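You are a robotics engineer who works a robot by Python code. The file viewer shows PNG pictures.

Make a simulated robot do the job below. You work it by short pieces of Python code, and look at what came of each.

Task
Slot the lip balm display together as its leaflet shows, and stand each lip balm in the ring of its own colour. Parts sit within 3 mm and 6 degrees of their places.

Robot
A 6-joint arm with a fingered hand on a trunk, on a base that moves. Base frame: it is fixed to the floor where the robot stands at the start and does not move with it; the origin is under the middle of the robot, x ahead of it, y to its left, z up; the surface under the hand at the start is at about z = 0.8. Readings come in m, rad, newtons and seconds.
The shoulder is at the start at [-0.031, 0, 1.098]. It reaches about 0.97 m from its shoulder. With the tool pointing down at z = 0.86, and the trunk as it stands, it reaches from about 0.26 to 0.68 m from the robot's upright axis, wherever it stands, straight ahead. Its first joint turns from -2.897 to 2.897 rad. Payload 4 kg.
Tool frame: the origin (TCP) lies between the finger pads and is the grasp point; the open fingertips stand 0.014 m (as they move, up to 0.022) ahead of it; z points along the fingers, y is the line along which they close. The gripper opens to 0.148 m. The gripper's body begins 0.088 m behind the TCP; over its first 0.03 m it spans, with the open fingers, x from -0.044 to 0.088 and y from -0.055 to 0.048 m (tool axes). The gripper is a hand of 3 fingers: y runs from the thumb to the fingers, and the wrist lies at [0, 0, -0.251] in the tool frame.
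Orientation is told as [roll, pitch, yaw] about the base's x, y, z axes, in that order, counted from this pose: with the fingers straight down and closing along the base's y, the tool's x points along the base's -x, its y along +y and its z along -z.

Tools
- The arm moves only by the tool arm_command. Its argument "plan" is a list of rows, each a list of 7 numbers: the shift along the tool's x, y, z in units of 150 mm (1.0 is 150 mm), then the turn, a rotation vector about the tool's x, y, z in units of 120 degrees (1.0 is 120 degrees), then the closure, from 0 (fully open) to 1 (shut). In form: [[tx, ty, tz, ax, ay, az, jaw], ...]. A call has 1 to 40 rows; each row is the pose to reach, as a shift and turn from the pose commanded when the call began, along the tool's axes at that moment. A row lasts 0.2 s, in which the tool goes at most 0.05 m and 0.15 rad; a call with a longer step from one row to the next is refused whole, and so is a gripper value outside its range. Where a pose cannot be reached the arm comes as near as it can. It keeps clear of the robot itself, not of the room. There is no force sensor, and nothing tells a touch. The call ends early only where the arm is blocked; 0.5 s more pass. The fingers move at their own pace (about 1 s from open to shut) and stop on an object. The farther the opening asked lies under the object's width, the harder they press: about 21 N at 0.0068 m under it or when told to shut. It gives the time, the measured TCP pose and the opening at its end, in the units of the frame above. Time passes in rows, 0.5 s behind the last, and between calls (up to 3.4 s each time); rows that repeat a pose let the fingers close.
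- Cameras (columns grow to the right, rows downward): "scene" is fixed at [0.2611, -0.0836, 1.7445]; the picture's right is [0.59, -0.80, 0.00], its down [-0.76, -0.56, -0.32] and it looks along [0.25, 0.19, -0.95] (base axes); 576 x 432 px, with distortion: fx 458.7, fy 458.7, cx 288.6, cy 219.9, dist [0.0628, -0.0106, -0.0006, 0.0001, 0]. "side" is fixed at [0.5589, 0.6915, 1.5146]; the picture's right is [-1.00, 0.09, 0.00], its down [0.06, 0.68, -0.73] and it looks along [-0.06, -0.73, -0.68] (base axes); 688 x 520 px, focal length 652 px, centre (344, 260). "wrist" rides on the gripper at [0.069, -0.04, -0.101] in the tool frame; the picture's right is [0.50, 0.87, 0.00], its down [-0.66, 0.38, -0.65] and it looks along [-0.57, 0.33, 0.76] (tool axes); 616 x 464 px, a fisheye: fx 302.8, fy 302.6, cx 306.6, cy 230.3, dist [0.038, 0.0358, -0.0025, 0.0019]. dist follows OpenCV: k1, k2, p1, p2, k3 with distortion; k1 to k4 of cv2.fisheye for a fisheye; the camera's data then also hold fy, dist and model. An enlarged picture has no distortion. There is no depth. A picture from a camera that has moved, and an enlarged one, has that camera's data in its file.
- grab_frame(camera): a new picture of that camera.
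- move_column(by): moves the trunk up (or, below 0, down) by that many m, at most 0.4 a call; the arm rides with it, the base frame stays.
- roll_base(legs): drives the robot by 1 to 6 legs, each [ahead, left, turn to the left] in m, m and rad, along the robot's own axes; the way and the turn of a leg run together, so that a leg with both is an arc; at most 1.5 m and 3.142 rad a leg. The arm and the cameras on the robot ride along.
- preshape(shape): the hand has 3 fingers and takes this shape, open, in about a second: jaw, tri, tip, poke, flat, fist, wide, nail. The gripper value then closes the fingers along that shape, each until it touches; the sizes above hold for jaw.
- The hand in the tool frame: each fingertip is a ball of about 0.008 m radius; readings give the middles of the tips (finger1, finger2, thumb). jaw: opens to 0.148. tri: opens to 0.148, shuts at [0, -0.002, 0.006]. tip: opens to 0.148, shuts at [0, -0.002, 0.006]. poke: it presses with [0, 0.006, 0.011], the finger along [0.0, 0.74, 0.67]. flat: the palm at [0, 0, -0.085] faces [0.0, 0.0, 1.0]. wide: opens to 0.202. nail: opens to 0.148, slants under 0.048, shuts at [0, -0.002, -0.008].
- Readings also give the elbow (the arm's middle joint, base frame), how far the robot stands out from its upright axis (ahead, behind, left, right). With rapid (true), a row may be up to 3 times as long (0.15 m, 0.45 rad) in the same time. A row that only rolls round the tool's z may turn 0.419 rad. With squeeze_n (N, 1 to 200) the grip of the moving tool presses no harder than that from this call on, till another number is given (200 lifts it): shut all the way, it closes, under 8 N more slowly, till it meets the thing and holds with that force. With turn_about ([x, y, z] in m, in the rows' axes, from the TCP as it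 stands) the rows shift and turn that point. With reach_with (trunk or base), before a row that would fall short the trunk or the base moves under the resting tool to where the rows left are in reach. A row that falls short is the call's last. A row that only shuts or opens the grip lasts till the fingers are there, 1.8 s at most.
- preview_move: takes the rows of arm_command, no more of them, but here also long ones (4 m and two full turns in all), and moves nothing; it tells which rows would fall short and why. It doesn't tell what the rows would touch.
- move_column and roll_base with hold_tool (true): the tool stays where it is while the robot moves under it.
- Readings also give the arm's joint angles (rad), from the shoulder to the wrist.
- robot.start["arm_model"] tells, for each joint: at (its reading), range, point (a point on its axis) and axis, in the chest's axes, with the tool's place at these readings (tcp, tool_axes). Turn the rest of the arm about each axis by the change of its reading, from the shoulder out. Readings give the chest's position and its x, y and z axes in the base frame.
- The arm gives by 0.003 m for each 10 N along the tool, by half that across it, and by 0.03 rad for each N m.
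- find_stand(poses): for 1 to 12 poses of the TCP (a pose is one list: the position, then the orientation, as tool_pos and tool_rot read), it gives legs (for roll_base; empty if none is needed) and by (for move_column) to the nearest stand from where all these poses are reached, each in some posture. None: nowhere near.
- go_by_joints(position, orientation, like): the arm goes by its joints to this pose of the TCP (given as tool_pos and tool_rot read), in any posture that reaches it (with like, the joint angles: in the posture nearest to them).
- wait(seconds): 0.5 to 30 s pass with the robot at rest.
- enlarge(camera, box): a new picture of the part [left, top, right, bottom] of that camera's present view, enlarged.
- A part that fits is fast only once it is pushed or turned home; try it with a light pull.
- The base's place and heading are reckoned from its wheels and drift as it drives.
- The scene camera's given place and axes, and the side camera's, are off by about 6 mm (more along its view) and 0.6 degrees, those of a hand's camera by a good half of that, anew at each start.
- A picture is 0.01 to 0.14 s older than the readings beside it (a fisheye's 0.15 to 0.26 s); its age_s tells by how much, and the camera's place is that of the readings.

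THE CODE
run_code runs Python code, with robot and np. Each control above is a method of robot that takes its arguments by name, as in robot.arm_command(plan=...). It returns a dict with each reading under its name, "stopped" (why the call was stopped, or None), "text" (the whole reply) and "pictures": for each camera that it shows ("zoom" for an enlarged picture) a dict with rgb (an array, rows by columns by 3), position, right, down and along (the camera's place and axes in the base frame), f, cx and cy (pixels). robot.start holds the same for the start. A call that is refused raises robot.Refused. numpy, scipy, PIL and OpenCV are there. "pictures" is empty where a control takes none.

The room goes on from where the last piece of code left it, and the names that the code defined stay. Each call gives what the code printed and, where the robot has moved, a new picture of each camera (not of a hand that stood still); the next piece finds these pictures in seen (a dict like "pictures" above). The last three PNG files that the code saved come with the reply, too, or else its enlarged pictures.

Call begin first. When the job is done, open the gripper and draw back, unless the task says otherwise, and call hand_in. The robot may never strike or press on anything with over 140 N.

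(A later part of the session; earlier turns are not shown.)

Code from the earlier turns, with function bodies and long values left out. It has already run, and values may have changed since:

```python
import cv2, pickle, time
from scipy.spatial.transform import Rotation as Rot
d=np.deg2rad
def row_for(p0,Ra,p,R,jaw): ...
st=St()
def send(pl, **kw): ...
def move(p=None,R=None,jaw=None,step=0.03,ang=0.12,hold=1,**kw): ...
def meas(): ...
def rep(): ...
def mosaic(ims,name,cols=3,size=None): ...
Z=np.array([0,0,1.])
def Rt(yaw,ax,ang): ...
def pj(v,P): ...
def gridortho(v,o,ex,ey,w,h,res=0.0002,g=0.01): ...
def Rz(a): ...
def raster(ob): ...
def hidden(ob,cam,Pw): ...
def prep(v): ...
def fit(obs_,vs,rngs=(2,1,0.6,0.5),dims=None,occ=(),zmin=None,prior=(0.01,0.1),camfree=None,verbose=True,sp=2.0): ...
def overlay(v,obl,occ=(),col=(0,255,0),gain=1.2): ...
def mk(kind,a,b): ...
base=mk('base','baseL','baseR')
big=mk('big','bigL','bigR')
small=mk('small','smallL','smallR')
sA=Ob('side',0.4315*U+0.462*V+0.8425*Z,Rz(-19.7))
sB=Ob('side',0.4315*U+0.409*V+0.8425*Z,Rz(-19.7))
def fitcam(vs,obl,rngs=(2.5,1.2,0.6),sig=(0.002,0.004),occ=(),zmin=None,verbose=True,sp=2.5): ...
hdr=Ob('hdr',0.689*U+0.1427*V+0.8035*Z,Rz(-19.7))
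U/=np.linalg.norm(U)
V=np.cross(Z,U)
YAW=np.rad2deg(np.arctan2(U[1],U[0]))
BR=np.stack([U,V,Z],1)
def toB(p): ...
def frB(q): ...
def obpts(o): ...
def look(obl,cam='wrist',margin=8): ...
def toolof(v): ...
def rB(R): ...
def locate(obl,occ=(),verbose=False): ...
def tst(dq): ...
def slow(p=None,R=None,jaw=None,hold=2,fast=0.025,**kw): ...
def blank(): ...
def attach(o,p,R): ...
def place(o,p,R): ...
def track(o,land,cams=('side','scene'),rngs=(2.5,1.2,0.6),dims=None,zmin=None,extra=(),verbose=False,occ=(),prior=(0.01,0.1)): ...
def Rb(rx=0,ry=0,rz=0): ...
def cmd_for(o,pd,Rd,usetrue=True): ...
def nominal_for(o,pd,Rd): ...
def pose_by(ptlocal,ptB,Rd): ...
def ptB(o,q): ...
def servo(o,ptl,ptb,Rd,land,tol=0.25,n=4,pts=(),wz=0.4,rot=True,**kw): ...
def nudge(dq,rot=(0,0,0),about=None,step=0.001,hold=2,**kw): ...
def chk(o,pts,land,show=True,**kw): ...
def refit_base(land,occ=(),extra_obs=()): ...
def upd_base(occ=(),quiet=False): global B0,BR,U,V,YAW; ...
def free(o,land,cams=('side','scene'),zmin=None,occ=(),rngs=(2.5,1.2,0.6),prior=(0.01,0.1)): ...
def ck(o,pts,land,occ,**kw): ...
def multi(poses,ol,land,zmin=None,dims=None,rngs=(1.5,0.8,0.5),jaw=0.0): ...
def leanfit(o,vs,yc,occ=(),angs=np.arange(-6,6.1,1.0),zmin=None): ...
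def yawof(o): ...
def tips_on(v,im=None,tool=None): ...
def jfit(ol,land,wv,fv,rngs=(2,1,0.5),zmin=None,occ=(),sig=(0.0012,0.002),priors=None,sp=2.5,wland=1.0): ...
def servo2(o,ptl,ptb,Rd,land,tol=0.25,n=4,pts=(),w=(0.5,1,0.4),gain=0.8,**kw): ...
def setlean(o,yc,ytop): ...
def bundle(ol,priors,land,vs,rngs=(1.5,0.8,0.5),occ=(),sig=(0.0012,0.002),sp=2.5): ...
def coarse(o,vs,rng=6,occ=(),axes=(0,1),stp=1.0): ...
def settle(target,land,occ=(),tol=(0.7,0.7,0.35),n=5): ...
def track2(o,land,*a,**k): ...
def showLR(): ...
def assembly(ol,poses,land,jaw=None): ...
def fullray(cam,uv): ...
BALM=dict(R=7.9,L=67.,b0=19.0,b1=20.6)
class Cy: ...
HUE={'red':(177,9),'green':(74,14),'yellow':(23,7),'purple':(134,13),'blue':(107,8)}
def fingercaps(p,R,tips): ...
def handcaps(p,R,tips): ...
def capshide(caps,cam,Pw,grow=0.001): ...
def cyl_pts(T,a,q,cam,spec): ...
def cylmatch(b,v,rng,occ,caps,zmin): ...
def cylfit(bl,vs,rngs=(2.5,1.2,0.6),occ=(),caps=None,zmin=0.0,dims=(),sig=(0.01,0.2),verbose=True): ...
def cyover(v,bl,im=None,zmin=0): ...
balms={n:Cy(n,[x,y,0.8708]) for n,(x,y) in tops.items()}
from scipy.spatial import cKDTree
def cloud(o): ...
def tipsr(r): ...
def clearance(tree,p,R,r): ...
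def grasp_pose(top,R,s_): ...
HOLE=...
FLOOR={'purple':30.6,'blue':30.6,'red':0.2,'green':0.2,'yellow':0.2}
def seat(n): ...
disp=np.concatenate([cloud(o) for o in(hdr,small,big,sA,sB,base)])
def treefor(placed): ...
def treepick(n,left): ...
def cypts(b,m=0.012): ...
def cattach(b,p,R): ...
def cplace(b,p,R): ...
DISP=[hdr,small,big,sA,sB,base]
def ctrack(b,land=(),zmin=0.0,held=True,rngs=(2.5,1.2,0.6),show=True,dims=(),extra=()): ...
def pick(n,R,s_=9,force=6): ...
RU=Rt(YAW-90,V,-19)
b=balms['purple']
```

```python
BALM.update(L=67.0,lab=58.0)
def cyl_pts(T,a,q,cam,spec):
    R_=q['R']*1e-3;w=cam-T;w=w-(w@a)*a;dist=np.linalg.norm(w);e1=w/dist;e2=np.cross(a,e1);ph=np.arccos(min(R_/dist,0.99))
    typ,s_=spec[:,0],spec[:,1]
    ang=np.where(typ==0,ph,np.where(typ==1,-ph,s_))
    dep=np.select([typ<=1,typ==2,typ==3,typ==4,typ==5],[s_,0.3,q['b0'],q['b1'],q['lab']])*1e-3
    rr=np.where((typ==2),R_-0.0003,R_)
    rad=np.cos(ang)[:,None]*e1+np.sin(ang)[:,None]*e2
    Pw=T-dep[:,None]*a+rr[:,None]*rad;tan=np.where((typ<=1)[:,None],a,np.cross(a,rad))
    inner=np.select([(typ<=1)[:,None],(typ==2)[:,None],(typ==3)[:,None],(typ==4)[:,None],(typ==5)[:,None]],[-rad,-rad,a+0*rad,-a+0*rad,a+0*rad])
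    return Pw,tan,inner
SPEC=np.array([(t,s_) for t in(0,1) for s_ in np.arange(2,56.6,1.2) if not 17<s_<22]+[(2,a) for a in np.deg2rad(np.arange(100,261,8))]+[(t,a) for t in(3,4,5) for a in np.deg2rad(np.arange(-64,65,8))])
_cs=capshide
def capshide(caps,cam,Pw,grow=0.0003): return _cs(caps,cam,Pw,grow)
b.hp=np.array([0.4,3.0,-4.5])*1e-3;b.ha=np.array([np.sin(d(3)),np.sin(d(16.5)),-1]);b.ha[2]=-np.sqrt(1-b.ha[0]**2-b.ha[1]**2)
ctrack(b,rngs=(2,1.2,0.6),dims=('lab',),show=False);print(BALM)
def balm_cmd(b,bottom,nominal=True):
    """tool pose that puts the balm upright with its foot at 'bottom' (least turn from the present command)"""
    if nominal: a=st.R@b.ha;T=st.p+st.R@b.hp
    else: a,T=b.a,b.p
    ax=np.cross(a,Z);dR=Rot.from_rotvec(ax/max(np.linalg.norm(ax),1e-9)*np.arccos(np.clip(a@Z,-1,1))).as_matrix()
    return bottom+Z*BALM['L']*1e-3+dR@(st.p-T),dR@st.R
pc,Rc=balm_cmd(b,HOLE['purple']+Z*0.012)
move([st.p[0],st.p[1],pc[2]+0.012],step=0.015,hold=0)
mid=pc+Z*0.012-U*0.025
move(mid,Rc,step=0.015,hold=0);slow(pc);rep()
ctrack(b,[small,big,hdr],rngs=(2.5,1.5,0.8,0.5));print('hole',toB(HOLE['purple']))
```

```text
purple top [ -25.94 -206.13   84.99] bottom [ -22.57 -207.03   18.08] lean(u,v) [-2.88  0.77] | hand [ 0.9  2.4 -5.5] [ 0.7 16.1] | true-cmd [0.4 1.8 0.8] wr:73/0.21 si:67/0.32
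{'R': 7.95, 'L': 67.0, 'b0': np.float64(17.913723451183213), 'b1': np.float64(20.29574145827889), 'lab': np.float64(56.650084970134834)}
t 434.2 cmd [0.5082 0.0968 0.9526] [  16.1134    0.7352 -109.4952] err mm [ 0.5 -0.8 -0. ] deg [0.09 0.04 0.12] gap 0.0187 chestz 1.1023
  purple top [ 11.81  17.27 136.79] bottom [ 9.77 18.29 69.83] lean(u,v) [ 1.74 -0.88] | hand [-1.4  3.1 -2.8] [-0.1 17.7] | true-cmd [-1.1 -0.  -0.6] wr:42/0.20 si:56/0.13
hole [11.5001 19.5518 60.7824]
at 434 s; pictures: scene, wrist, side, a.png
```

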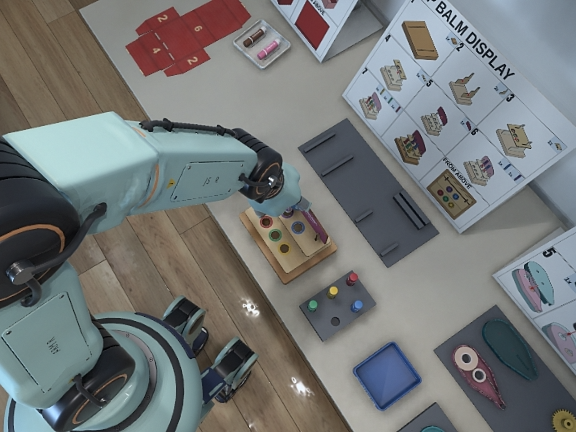

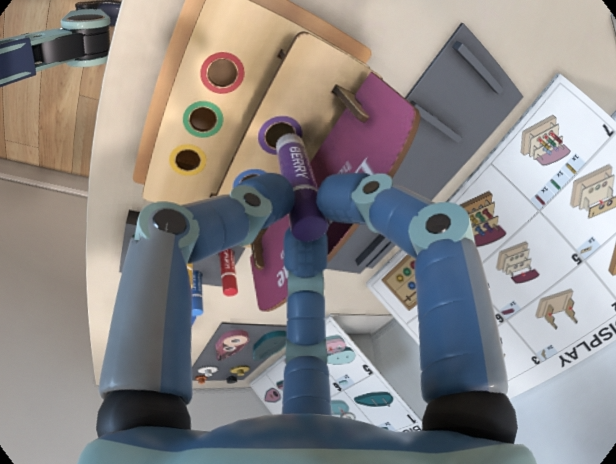

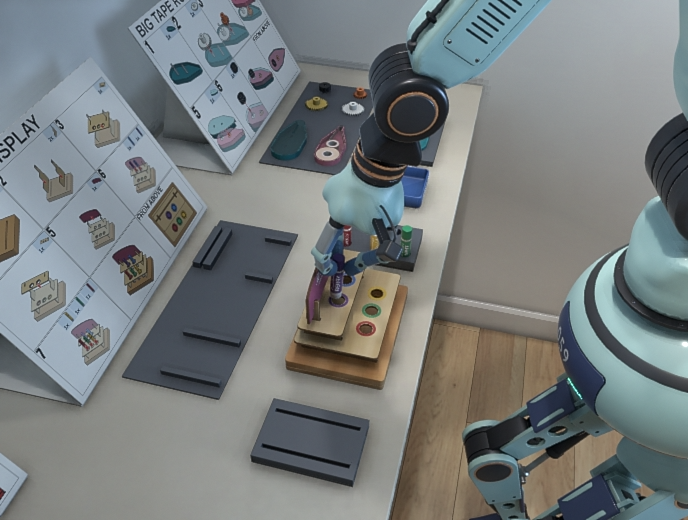

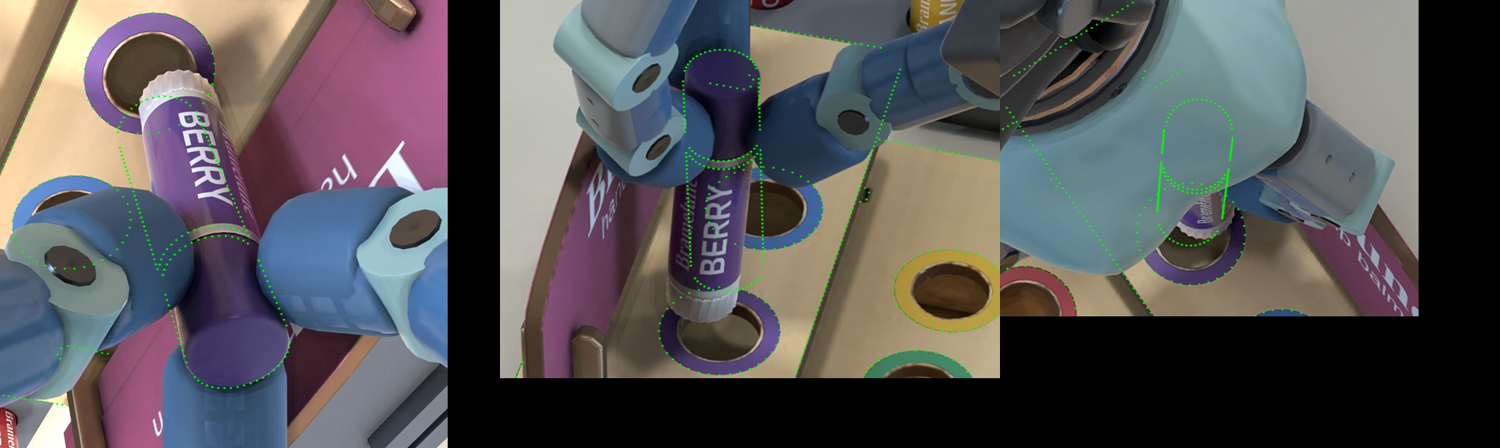

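```python
def colmask(v,name):
    k='cm'+name
    if k not in v:
        hs=cv2.cvtColor(cv2.GaussianBlur(v['rgb'],(0,0),1.0),cv2.COLOR_RGB2HSV).astype(int);h0,dh=HUE[name]
        m=((np.abs((hs[...,0]-h0+90)%180-90)<=dh)&(hs[...,1]>(130 if name=='yellow' else 45))).astype(np.uint8)
        v[k]=cv2.GaussianBlur(cv2.morphologyEx(m,cv2.MORPH_CLOSE,np.ones((3,3),np.uint8)).astype(np.float32),(0,0),2.0)
    return v[k]
SP2=SPEC[np.isin(SPEC[:,0],(0,1,2,5))][::2]
def cylcoarse(b,vs,occ,zmin,rng=8):
    g=b.p-b.a*0.009;vis=[]
    for v in vs:
        Pw,_,_=cyl_pts(b.p,b.a,BALM,v['pos'],SP2);ok=Pw[:,2]>zmin
        if v.get('caps'): ok&=~capshide(v['caps'],v['pos'],Pw,0.001)
        for o in occ:
            if isinstance(o,Cy): ok&=~capshide([(o.p-o.a*0.005,o.bottom()+o.a*0.005,0.0085)],v['pos'],Pw)
            else: ok&=~hidden(o,v['pos'],Pw)
        vis.append(ok)
    def score(T,a):
        sc=0
        for v,ok in zip(vs,vis):
            if ok.sum()<4: continue
            Pw,_,I=cyl_pts(T,a,BALM,v['pos'],SP2[ok]);m=colmask(v,b.name)
            for sg in(1,-1):
                uv=pj(v,Pw+sg*I*0.0006).astype(np.float32);sc+=sg*cv2.remap(m,uv[None,:,0],uv[None,:,1],cv2.INTER_LINEAR).sum()
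        return sc
    a0=b.a.copy()
    for rg,stp in((rng,1.5),(1.5,0.5)):
        best=(-1e9,)
        for i in np.arange(-rg,rg+.01,stp):
            for j in np.arange(-rg,rg+.01,stp):
                a=a0+d(i)*U+d(j)*V;a/=np.linalg.norm(a);sc=score(g+a*0.009,a)-0.01*(i*i+j*j)
                if sc>best[0]: best=(sc,a)
        a0=best[1];best=(-1e9,)
        for dd in [np.array([i,j,k]) for i in(-1,-.5,0,.5,1) for j in(-1,0,1) for k in(-1,0,1)]:
            sc=score(g+BR@dd*1e-3+a0*0.009,a0)-0.3*(dd@dd)
            if sc>best[0]: best=(sc,dd)
        g=g+BR@best[1]*1e-3
    b.a=a0;b.p=g+a0*0.009
_cf=cylfit
def cylfit(bl,vs,occ=(),zmin=0.0,coarse=True,**k):
    if coarse:
        for b_ in bl: cylcoarse(b_,vs,[o for o in occ if o is not b_],zmin)
    return _cf(bl,vs,occ=occ,zmin=zmin,**k)
b.hp=np.array([0.4,2.0,-4.5])*1e-3;b.ha=np.array([np.sin(d(2)),np.sin(d(13)),-1]);b.ha[2]=-np.sqrt(1-b.ha[0]**2-b.ha[1]**2)
BALM['lab']=57.5
ctrack(b,[small,big,hdr],rngs=(1,0.7,0.5),dims=('lab','b0','b1'),show=False);print(BALM)
move(hold=10)
ctrack(b,[small,big,hdr],rngs=(1,0.7,0.5));print(st.r['fingertips'])
```

```text
purple top [ 11.4   16.92 136.84] bottom [14.98 24.25 70.33] lean(u,v) [-3.07 -6.28] | hand [-1.7  2.7 -3. ] [-5.5 12.8] | true-cmd [-1.1 -0.  -0.6] wr:49/0.10 si:66/0.06
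{'R': 7.95, 'L': 67.0, 'b0': np.float64(17.66804970782177), 'b1': np.float64(19.724638796620322), 'lab': np.float64(53.94831216337711)}
  purple top [ 11.28  17.84 137.9 ] bottom [14.7  24.87 71.36] lean(u,v) [-2.93 -6.02] | hand [-0.8  2.2 -3.6] [-5.2 13. ] | true-cmd [-0.6  0.   0. ] wr:49/0.12 si:69/0.08
[[0.0121, 0.0072, 0.0044], [-0.0113, 0.006, 0.0038], [-0.0009, -0.0152, 0.0049]]
at 437 s; pictures: scene, wrist, side, a.png
```

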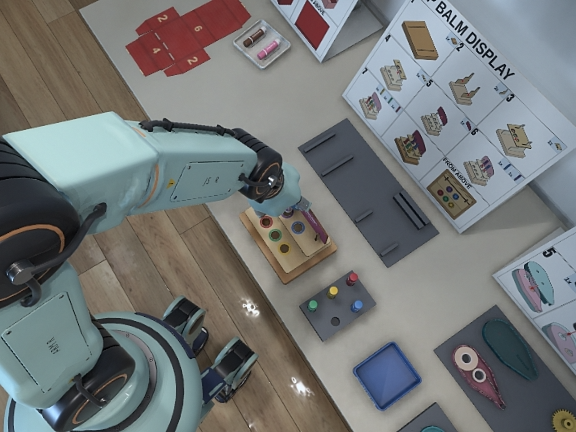

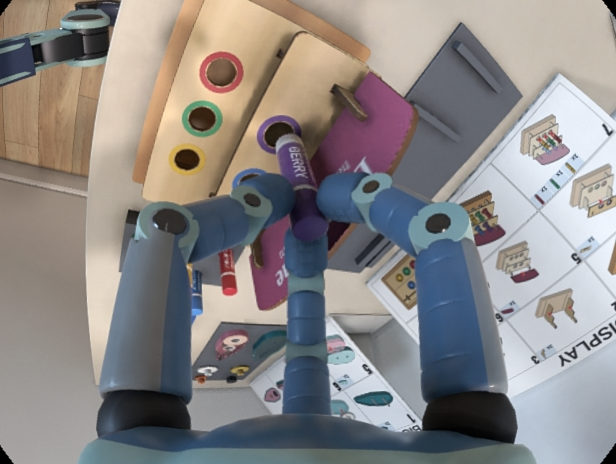

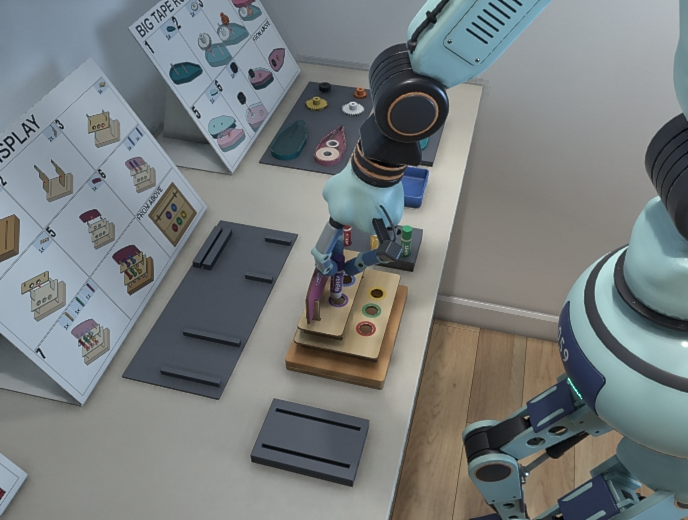

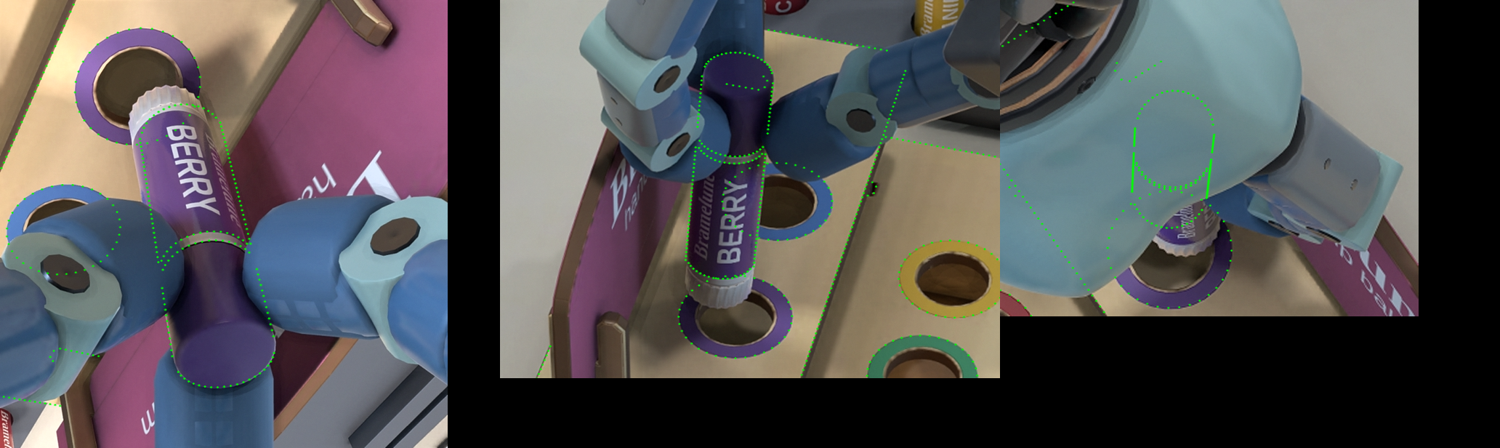

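```python
def handcaps2(p,R,tips): return fingercaps(p,R,tips)+[(p+R@np.array([0,0,-0.125]),p+R@np.array([0,0,-0.13]),0.036)]
_hc=handcaps
def ctrack(b,land=(),zmin=0.0,held=True,rngs=(1.2,0.8,0.5),show=True,dims=(),extra=(),coarse=True,sig=(0.01,0.2)):
    if held: cplace(b,*meas())
    vo=look([cypts(b)]+list(extra));others=[x for x in balms.values() if x is not b]
    if land:
        vs=look(land[:2]);fitcam(vo+vs,land,occ=[x for x in DISP if x not in land],verbose=False)
    p,R=toolof(vo[0])
    if held: cplace(b,p,R)
    fo=look([cypts(b)],'side',4)+look([cypts(b)],'scene',4);tips=np.array(st.r['fingertips'])
    for v in vo: v['caps']=fingercaps(p,R,tips)
    for v in fo: v['caps']=handcaps2(p,R,tips)
    s_=cylfit([b],vo+fo,occ=DISP+others,zmin=zmin,rngs=rngs,verbose=False,dims=dims,coarse=coarse,sig=sig)
    cattach(b,p,R);ctrack.tool=(p,R);ctrack.vs=vo+fo
    print(' ',b,'| hand',np.round(b.hp*1e3,1),np.round(np.rad2deg(np.arcsin(b.ha[:2])),1),'| true-cmd',np.round(toB(p)-toB(st.p),1),s_)
    if show: mosaic([cyover(v,[b],overlay(v,list(land)[:1],[x for x in DISP if x not in list(land)[:1]])) for v in vo+fo],'a.png',cols=3,size=1800)
def sethand(b,top,ax,ay): b.hp=np.array(top)*1e-3;b.ha=np.array([np.sin(d(ax)),np.sin(d(ay)),-1]);b.ha[2]=-np.sqrt(1-b.ha[0]**2-b.ha[1]**2)
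# turn the hand about the vertical so that the fixed cameras see the balm from other sides
R_keep,p_keep=st.R.copy(),st.p.copy()
BALM.update(lab=57.5,b0=17.9,b1=20.1)
sethand(b,[0,2.2,-4.2],0,13)
slow(st.p+Z*0.05-U*0.02,Rz(-45)@st.R,hold=3)
ctrack(b,[small,big,hdr],rngs=(1.5,1,0.7,0.5),dims=('lab','b0','b1'));print(BALM)
```

```text
purple top [ -9.36  18.08 188.47] bottom [ -4.96  18.13 121.62] lean(u,v) [-3.76 -0.05] | hand [-0.7  2.2 -3.6] [-2.1 13.6] | true-cmd [-0.4  0.7  0.6] wr:79/0.11 si:100/0.09 sc:31/0.06
{'R': 7.95, 'L': 67.0, 'b0': np.float64(17.883451438368773), 'b1': np.float64(20.018802533091648), 'lab': np.float64(55.11868659129371)}
at 440 s; pictures: scene, wrist, side, a.png
```

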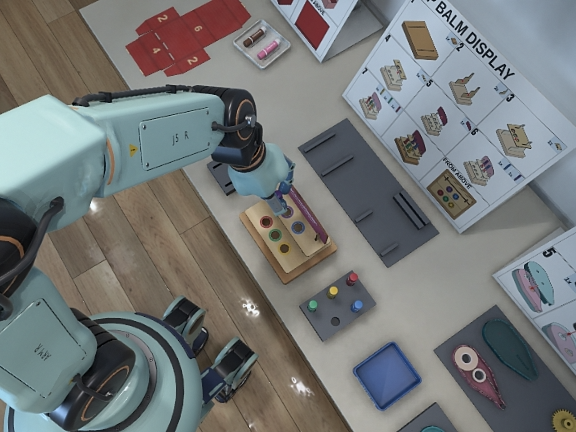

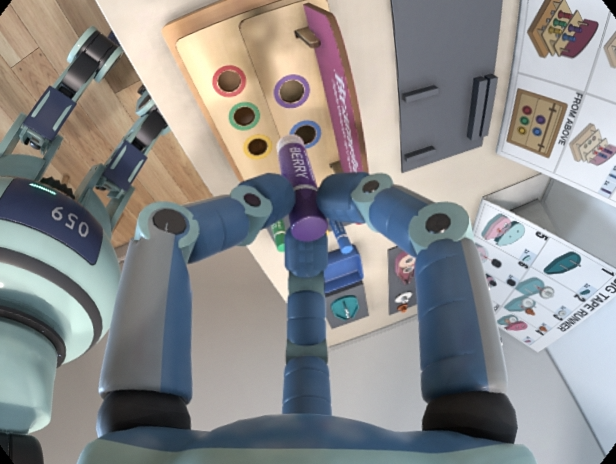

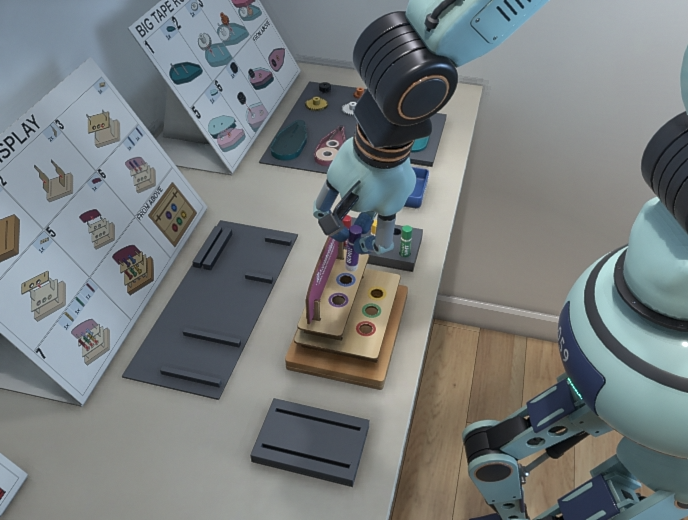

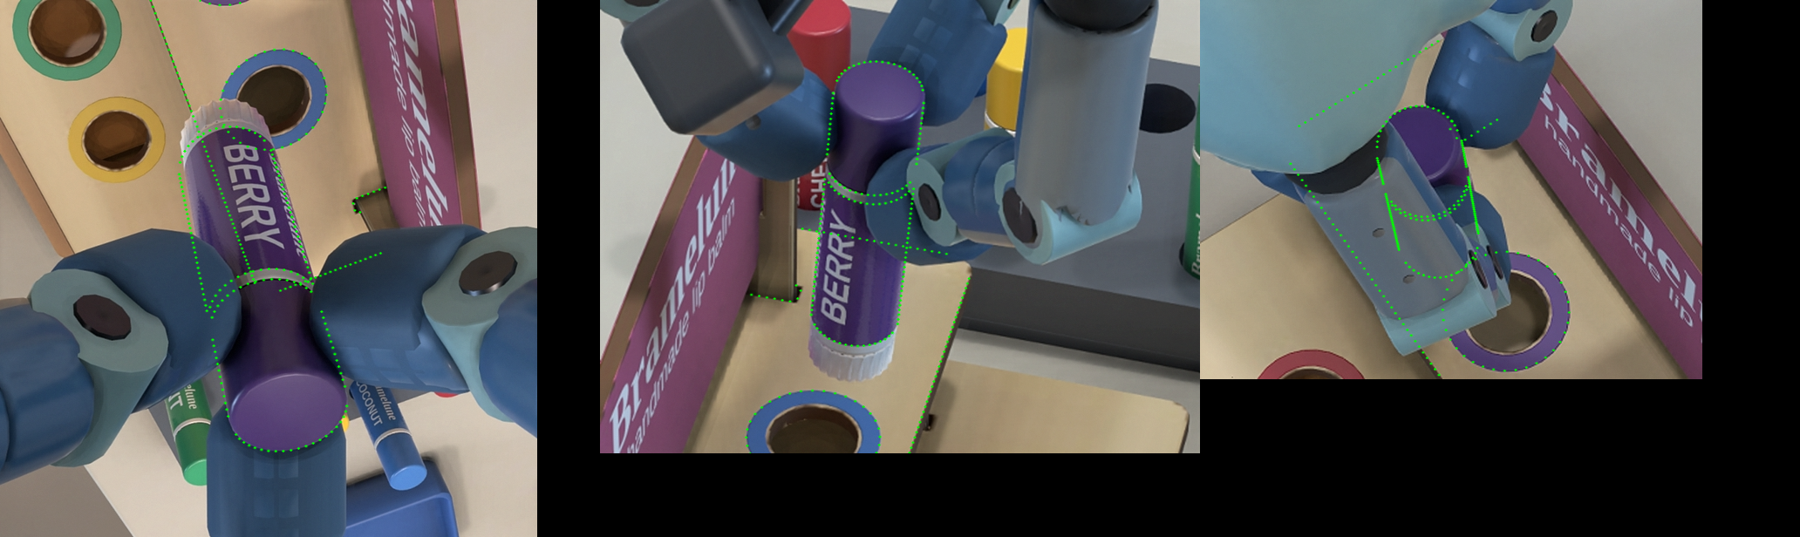

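```python
ims=[]
for v in ctrack.vs[:2]:
    w=v['pos']-b.p;w-=(w@b.a)*b.a;w/=np.linalg.norm(w)
    ims.append(gridortho(v,b.p-b.a*0.060+w*0.0078,np.cross(b.a,w),-b.a,0.03,0.03,res=0.00006,g=0.002))
v=look([HOLE['purple']+np.array([[.016,.016,0],[-.016,-.016,0],[.016,-.016,0],[-.016,.016,0]])])[0];v['pos'],v['Rc']=ctrack.vs[0]['pos'],ctrack.vs[0]['Rc']
ims.append(gridortho(v,HOLE['purple'],-V,-U,0.03,0.03,res=0.00006,g=0.002))
mosaic(ims,'a.png')
```

```text
at 440 s; pictures: a.png
```

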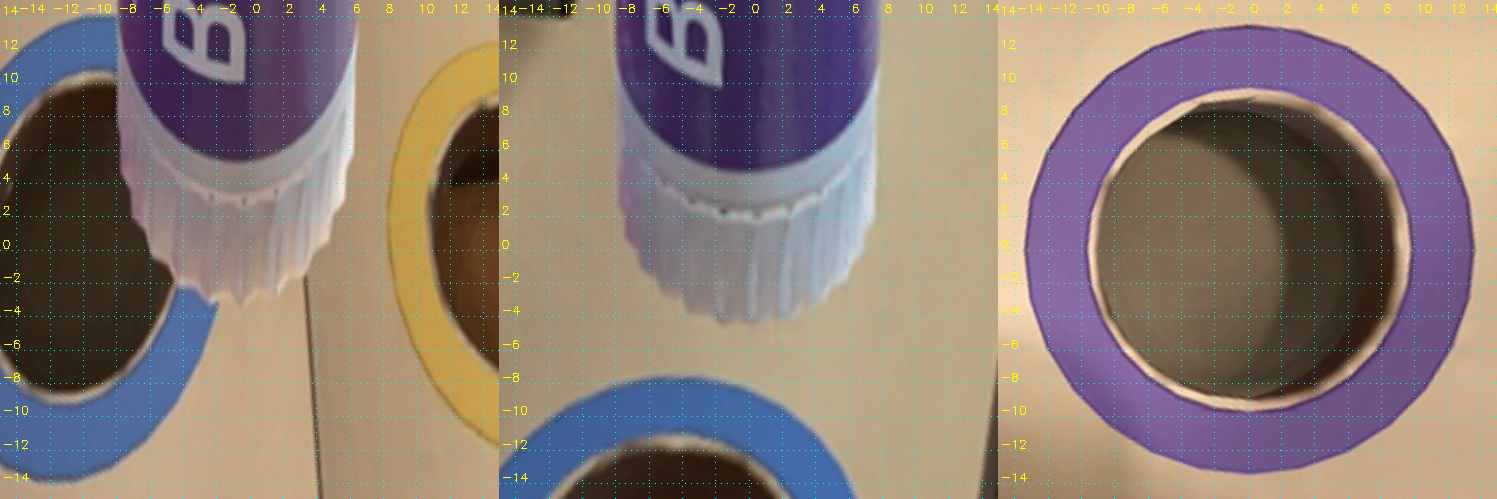

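```python
BALM['L']=64.5
def seat(n): q_=toB(HOLE[n]);return frB([q_[0],q_[1],FLOOR[n]+BALM['L']])
slow(st.p,Rz(45)@st.R,hold=0)
pc,Rc=balm_cmd(b,HOLE['purple']+Z*0.004)
slow(pc+Z*0.02,Rc,hold=0);slow(pc)
CL=[small,big,hdr]
def bstep(b,zfoot,gain=0.8,lean=None,off=(0,0),step=0.001,**k):
    """put the point of the axis at the hole's height (or the foot, if higher) over the hole and the foot at zfoot"""
    h=toB(HOLE[b.name]);foot=toB(b.bottom());a=b.a@BR
    at=foot+a*max(0,(h[2]-2-foot[2])/a[2]);e=at[:2]-h[:2]-np.array(off);rot=(0,0,0)
    if lean is not None: t=b.tilt();rot=((t[1]-lean[1])*gain,-(t[0]-lean[0])*gain,0)
    nudge([-e[0]*gain,-e[1]*gain,zfoot-foot[2]],rot=rot,about=frB(at),step=step)
    ctrack(b,CL,**k)
    foot=toB(b.bottom());a=b.a@BR;at=foot+a*max(0,(h[2]-2-foot[2])/a[2]);e=at[:2]-h[:2];print('     at hole',np.round(e,2),'foot z %.1f'%foot[2]);return e,foot[2]
ctrack(b,CL);print('hole',toB(HOLE['purple']))
```

```text
purple top [ 11.69  19.66 130.34] bottom [ 8.03 16.41 66.03] lean(u,v) [3.25 2.89] | hand [-0.4  3.1 -2.6] [ 0.8 17. ] | true-cmd [-0.9 -0.1  1.8] wr:41/0.22 si:43/0.12
hole [11.5001 19.5518 60.7824]
at 446 s; pictures: scene, wrist, side, a.png
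```

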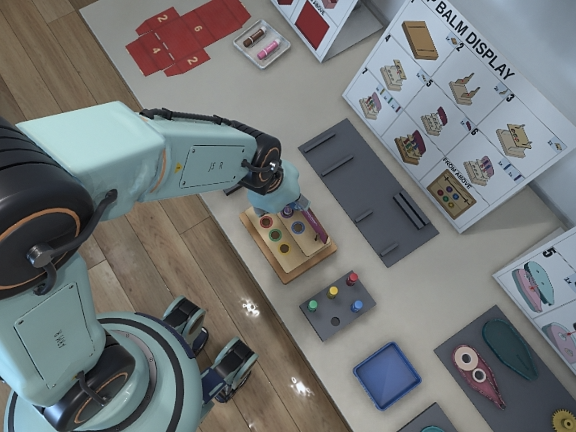

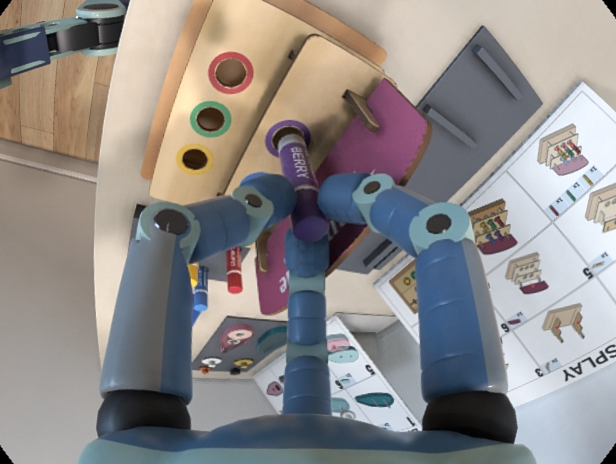

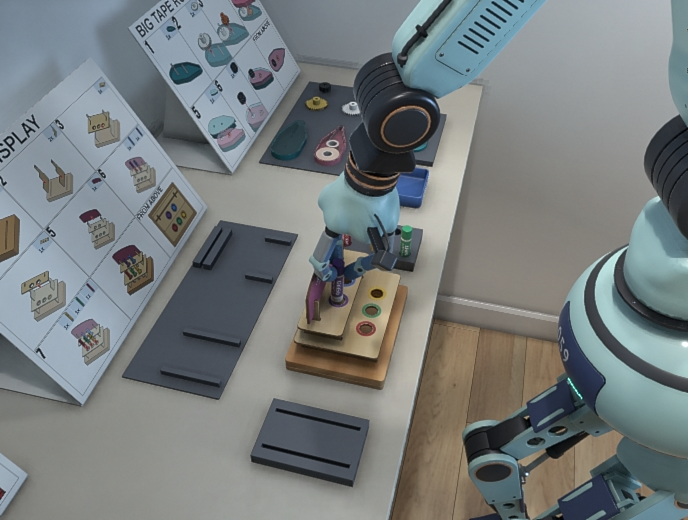

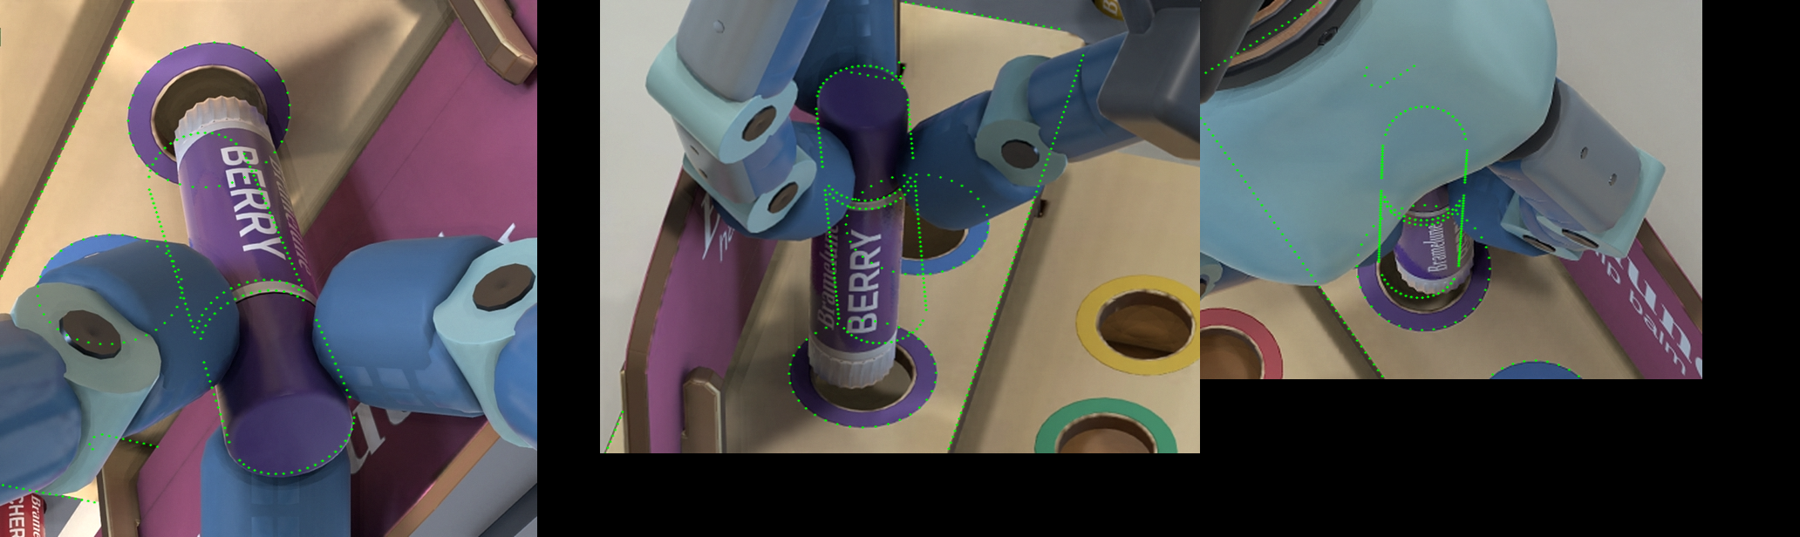

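```python
def colmask(v,name):
    k='cm'+name
    if k not in v:
        hs=cv2.cvtColor(cv2.GaussianBlur(v['rgb'],(0,0),1.0),cv2.COLOR_RGB2HSV).astype(int);h0,dh=HUE[name]
        m=((np.abs((hs[...,0]-h0+90)%180-90)<=dh+3)&(hs[...,1]>(130 if name=='yellow' else 45))).astype(np.uint8)
        ppm=v['f']/np.linalg.norm(v['pos']-balms[name].p)*1e-3;ks=int(2.2*ppm)|1
        v[k]=cv2.GaussianBlur(cv2.morphologyEx(m,cv2.MORPH_CLOSE,cv2.getStructuringElement(cv2.MORPH_ELLIPSE,(ks,ks))).astype(np.float32),(0,0),0.4*ppm)
    return v[k]
sethand(b,[-0.7,2.2,-3.6],-2.1,13.6)
ctrack(b,CL,coarse=False,show=False);ims=[cyover(v,[b]) for v in ctrack.vs]
sethand(b,[-0.7,2.2,-3.6],-2.1,13.6)
ctrack(b,CL,coarse=True,show=False);ims+=[cyover(v,[b]) for v in ctrack.vs]+[np.repeat((colmask(v,'purple')*255).astype(np.uint8)[...,None],3,2) for v in ctrack.vs]
mosaic(ims,'a.png',size=1500)
```

```text
purple top [ 11.31  20.16 130.81] bottom [12.45 19.56 66.33] lean(u,v) [-1.01  0.54] | hand [ 0.   2.8 -3.2] [-1.6 12.8] | true-cmd [-0.9 -0.1  1.8] wr:42/0.39 si:39/0.04 sc:13/0.13
  purple top [ 11.76  19.56 130.19] bottom [ 7.94 16.46 65.87] lean(u,v) [3.39 2.75] | hand [-0.5  3.1 -2.4] [ 0.7 17.2] | true-cmd [-0.9 -0.1  1.8] wr:39/0.26 si:44/0.11
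at 446 s; pictures: a.png
```

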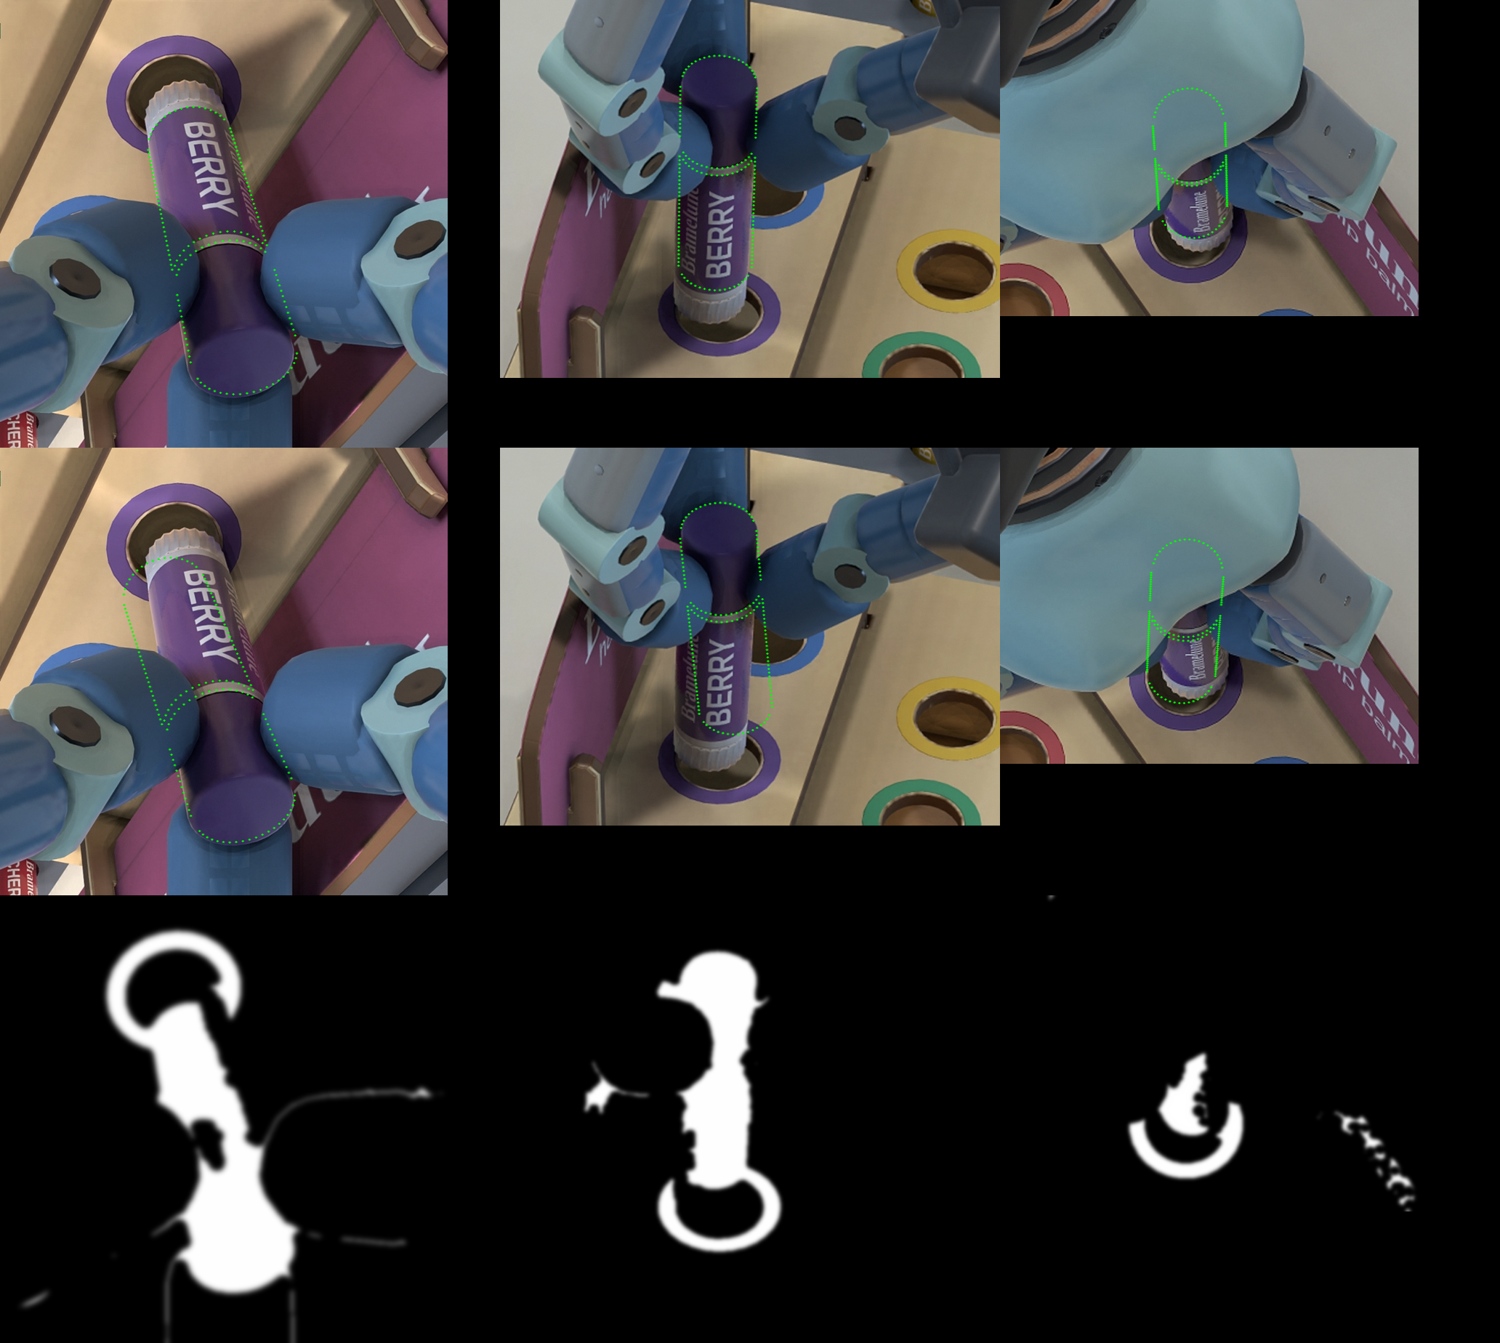

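```python
def cyl_pts(T,a,q,cam,spec):
    R_=q['R']*1e-3;w=cam-T;w=w-(w@a)*a;dist=np.linalg.norm(w);e1=w/dist;e2=np.cross(a,e1);ph=np.arccos(min(R_/dist,0.99))
    typ,s_=spec[:,0],spec[:,1]
    ang=np.where(typ==0,ph,np.where(typ==1,-ph,s_))
    dep=np.select([typ<=1,typ==2,typ==3,typ==4,typ==5,typ==6],[s_,0.3,q['b0'],q['b1'],q['lab'],q['L']-0.4])*1e-3
    rr=np.where((typ==2)|(typ==6)|((typ<=1)&(s_>57.5)),R_-0.0003,R_)
    rad=np.cos(ang)[:,None]*e1+np.sin(ang)[:,None]*e2
    Pw=T-dep[:,None]*a+rr[:,None]*rad;tan=np.where((typ<=1)[:,None],a,np.cross(a,rad))
    inner=np.where((typ<=2)[:,None],-rad,np.where((typ==4)[:,None],-a,a))
    return Pw,tan,inner
SPEC=np.array([(t,s_) for t in(0,1) for s_ in np.arange(2,63.6,1.2) if not 17<s_<21]+[(2,a) for a in np.deg2rad(np.arange(100,261,8))]+[(t,a) for t in(3,4,5,6) for a in np.deg2rad(np.arange(-64,65,8))])
def cylvis(b,v,occ,zmin,spec,grow=0.0005):
    Pw,_,_=cyl_pts(b.p,b.a,BALM,v['pos'],spec);ok=Pw[:,2]>zmin
    if v.get('caps'): ok&=~capshide(v['caps'],v['pos'],Pw,grow)
    for o in occ:
        if isinstance(o,Cy):
            if o is not b: ok&=~capshide([(o.p-o.a*0.005,o.bottom()+o.a*0.005,0.0085)],v['pos'],Pw)
        else: ok&=~hidden(o,v['pos'],Pw)
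    if v['cam']=='scene':
        if 'hsv' not in v: v['hsv']=cv2.cvtColor(cv2.GaussianBlur(v['rgb'],(0,0),1.0),cv2.COLOR_RGB2HSV).astype(int)
        hs=v['hsv'];teal=cv2.dilate(cv2.morphologyEx(((hs[...,0]>82)&(hs[...,0]<102)&(hs[...,1]>25)).astype(np.uint8),cv2.MORPH_OPEN,np.ones((5,5),np.uint8)),np.ones((7,7),np.uint8))
        uv=pj(v,Pw).astype(np.float32);ok&=cv2.remap(teal,uv[None,:,0],uv[None,:,1],cv2.INTER_NEAREST)[0]==0
    return ok
def cylcoarse(b,vs,occ,zmin,rng=7):
    g=b.p-b.a*0.009;vis=[cylvis(b,v,occ,zmin,SPEC) for v in vs]
    for v in vs:
        ppm=v['f']/np.linalg.norm(v['pos']-b.p)*1e-3;v['sm']=cv2.GaussianBlur(np.sqrt(v['rgb'].astype(np.float32))*16,(0,0),max(0.8,0.25*ppm))
    def score(T,a):
        sc=0
        for v,ok in zip(vs,vis):
            if ok.sum()<8: continue
            sp_=SPEC[ok];Pw,_,I=cyl_pts(T,a,BALM,v['pos'],sp_)
            u1=pj(v,Pw+I*0.0004).astype(np.float32);u2=pj(v,Pw-I*0.0004).astype(np.float32)
            gg=(cv2.remap(v['sm'],u1[None,:,0],u1[None,:,1],cv2.INTER_LINEAR)-cv2.remap(v['sm'],u2[None,:,0],u2[None,:,1],cv2.INTER_LINEAR))[0]
            gg=cv2.blur(gg,(1,5));m=np.linalg.norm(gg,axis=1);sc+=(m/(m+12)).sum()
        return sc
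    a0=b.a.copy()
    for rg,stp in((rng,1.0),(1.5,0.5)):
        best=(-1e9,)
        for i in np.arange(-rg,rg+.01,stp):
            for j in np.arange(-rg,rg+.01,stp):
                a=a0+d(i)*U+d(j)*V;a/=np.linalg.norm(a);sc=score(g+a*0.009,a)-0.02*(i*i+j*j)
                if sc>best[0]: best=(sc,a)
        a0=best[1];best=(-1e9,)
        for dd in [np.array([i,j,k]) for i in(-1,-.5,0,.5,1) for j in(-1,-.5,0,.5,1) for k in(-1,-.5,0,.5,1)]:
            sc=score(g+BR@dd*1e-3+a0*0.009,a0)-0.3*(dd@dd)
            if sc>best[0]: best=(sc,dd)
        g=g+BR@best[1]*1e-3
    b.a=a0;b.p=g+a0*0.009
def cylmatch(b,v,rng,occ,caps,zmin):
    prep(v);Pw,T,I=cyl_pts(b.p,b.a,BALM,v['pos'],SPEC);ok=cylvis(b,v,occ,zmin,SPEC)
    uv=pj(v,Pw);t=pj(v,Pw+T*1e-3)-uv;t/=np.linalg.norm(t,axis=1,keepdims=True);n=np.c_[-t[:,1],t[:,0]]
    H,W=v['rgb'].shape[:2];ok&=(uv[:,0]>4)&(uv[:,0]<W-5)&(uv[:,1]>4)&(uv[:,1]<H-5);idx=np.nonzero(ok)[0]
    if len(idx)<6: return None
    uv,t,n=uv[idx],t[idx],n[idx];ppm=v['f']/((Pw[idx]-v['pos'])@v['Rc'][:,2])*1e-3
    rp=np.maximum(rng*ppm,2.0);K=int(np.ceil(rp.max()))+2;ss=np.arange(-K,K+.01,0.5);pr=0
    for dt in(-3,-1.5,0,1.5,3):
        X=(uv[:,None,:]+ss[None,:,None]*n[:,None,:]+dt*t[:,None,:]).astype(np.float32);pr=pr+cv2.remap(v['lab'],X[...,0],X[...,1],cv2.INTER_LINEAR,borderMode=cv2.BORDER_REPLICATE)/5
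    g=np.linalg.norm(pr[:,2:]-pr[:,:-2],axis=2);s2=ss[1:-1];pk=np.zeros_like(g,bool);pk[:,1:-1]=(g[:,1:-1]>=g[:,:-2])&(g[:,1:-1]>g[:,2:])
    sc=np.where(pk&(np.abs(s2)[None]<=rp[:,None]),np.sqrt(g)*np.exp(-0.5*(s2[None]/rp[:,None])**2),0)
    j=np.clip(sc.argmax(1),1,g.shape[1]-2);r_=np.arange(len(j));gm=g[r_,j];den=g[r_,j-1]-2*gm+g[r_,j+1]
    off=s2[j]+0.5*np.clip(0.5*(g[r_,j-1]-g[r_,j+1])/np.where(den<0,den,-1),-1,1);good=(sc.max(1)>0)&(gm>3)
    return dict(v=v,spec=SPEC[idx][good],uv=(uv+off[:,None]*n)[good],n=n[good],ppm=ppm[good])
sethand(b,[-0.7,2.2,-3.6],-2.1,13.6)
ctrack(b,CL,coarse=True,show=False);ims=[cyover(v,[b]) for v in ctrack.vs]
sethand(b,[0,2.2,-3.6],2,17)
ctrack(b,CL,coarse=True,show=False);ims+=[cyover(v,[b]) for v in ctrack.vs]
mosaic(ims,'a.png',size=1600)
```

```text
purple top [ 10.86  19.34 131.34] bottom [12.95 22.54 66.96] lean(u,v) [-1.86 -2.85] | hand [-0.8  2.5 -3.7] [-4.9 11.9] | true-cmd [-0.9 -0.1  1.8] wr:120/0.10 si:132/0.14 sc:37/0.14
  purple top [ 10.92  19.27 131.28] bottom [12.94 22.47 66.89] lean(u,v) [-1.8  -2.85] | hand [-0.9  2.5 -3.7] [-4.9 11.9] | true-cmd [-0.9 -0.1  1.8] wr:122/0.11 si:129/0.13 sc:39/0.18
at 446 s; pictures: a.png
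```

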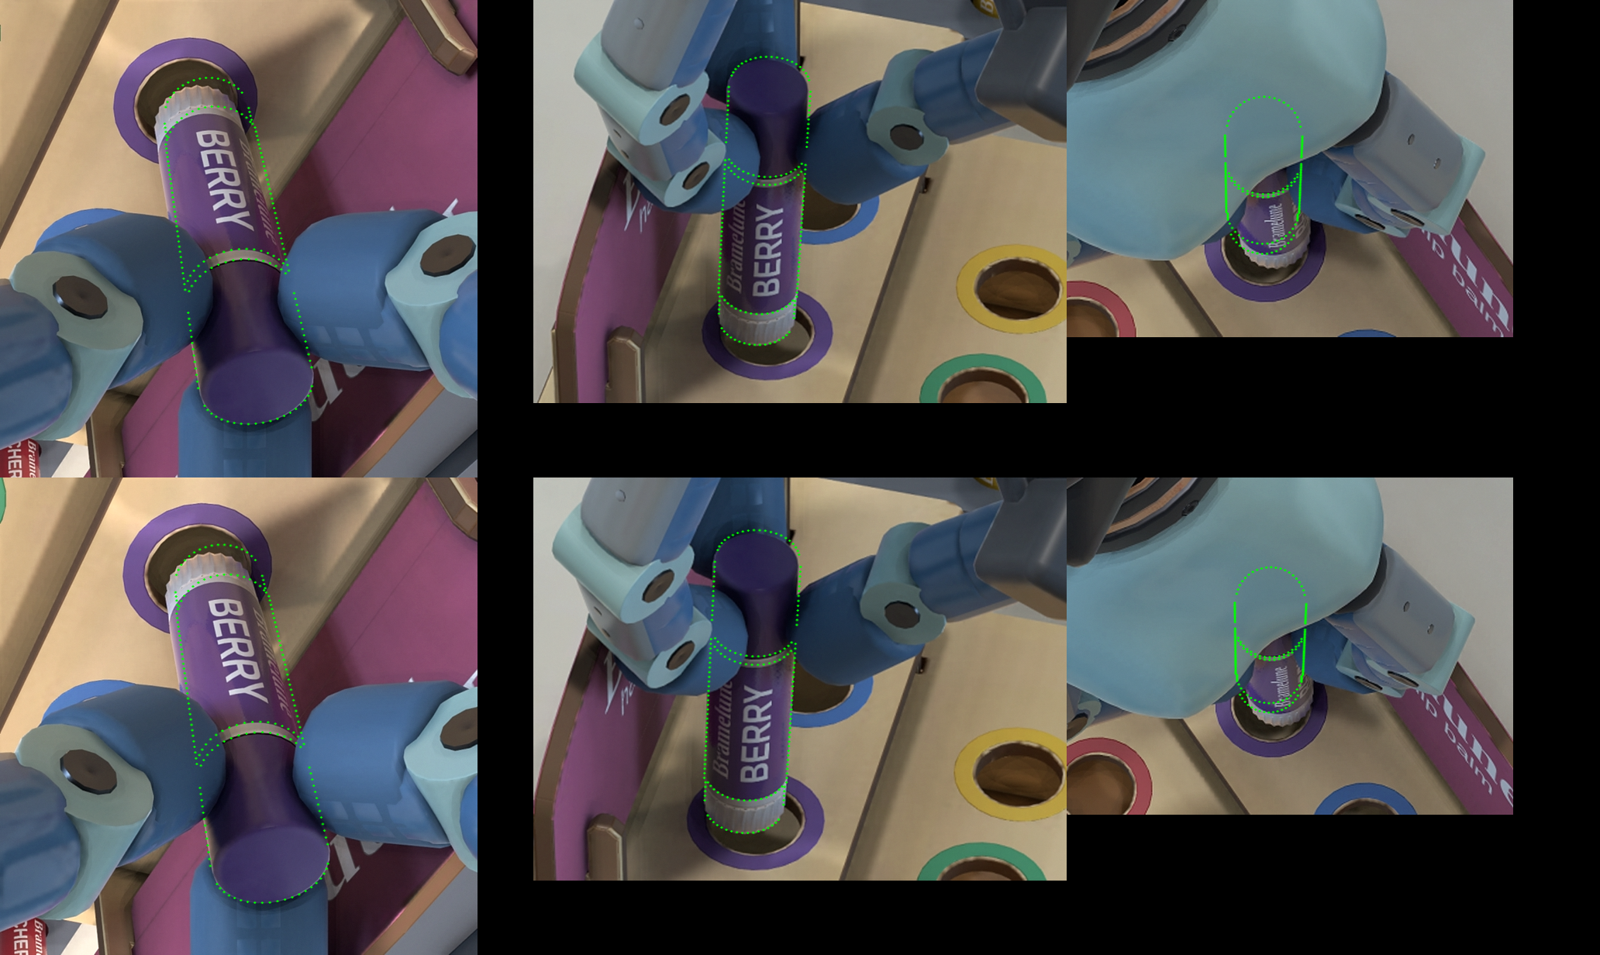

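```python
vs=ctrack.vs;p,R=ctrack.tool;keep=dict(BALM)
def totalscore(b,vs):
    sc=0;n=0
    for v in vs:
        mm=cylmatch(b,v,0.3,DISP,None,0)
        if mm: sc+=len(mm['uv'])
    return sc
res_=[]
for ax,lab,L in [(-1.5,55.1,64.5),(-1.5,56.5,66),(-2.5,56,65.5),(-0.5,57,67)]:
    BALM.update(keep);BALM.update(lab=lab,L=L);sethand(b,[-0.7,2.4,-3.6],ax,12.3);cplace(b,p,R)
    s_=_cf([b],vs,occ=DISP,rngs=(1.5,1.2,0.8,0.5),dims=('lab','L'),verbose=False);cattach(b,p,R)
    print(b,np.round(np.rad2deg(np.arcsin(b.ha[:2])),1),s_,round(BALM['lab'],2),round(BALM['L'],2),totalscore(b,vs));res_.append([cyover(v,[b]) for v in vs])
mosaic(res_[0]+res_[3],'a.png',size=1800)
```

```text
purple top [ 10.69  20.06 131.37] bottom [13.8  18.91 63.53] lean(u,v) [-2.62  0.97] [-1.1 11.1] wr:138/0.09 si:133/0.14 sc:55/0.11 57.58 67.93 300
purple top [ 10.69  20.06 131.37] bottom [13.8  18.91 63.53] lean(u,v) [-2.63  0.97] [-1.1 11.1] wr:138/0.10 si:133/0.14 sc:55/0.11 57.58 67.93 301
purple top [ 10.69  20.06 131.37] bottom [13.8  18.91 63.53] lean(u,v) [-2.63  0.97] [-1.1 11.1] wr:138/0.09 si:133/0.14 sc:55/0.10 57.59 67.93 300
purple top [ 10.75  20.33 131.34] bottom [14.07 17.95 62.46] lean(u,v) [-2.75  1.97] [-0.1 11. ] wr:139/0.10 si:137/0.12 sc:49/0.14 58.38 69.0 301
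at 446 s; pictures: a.png
```

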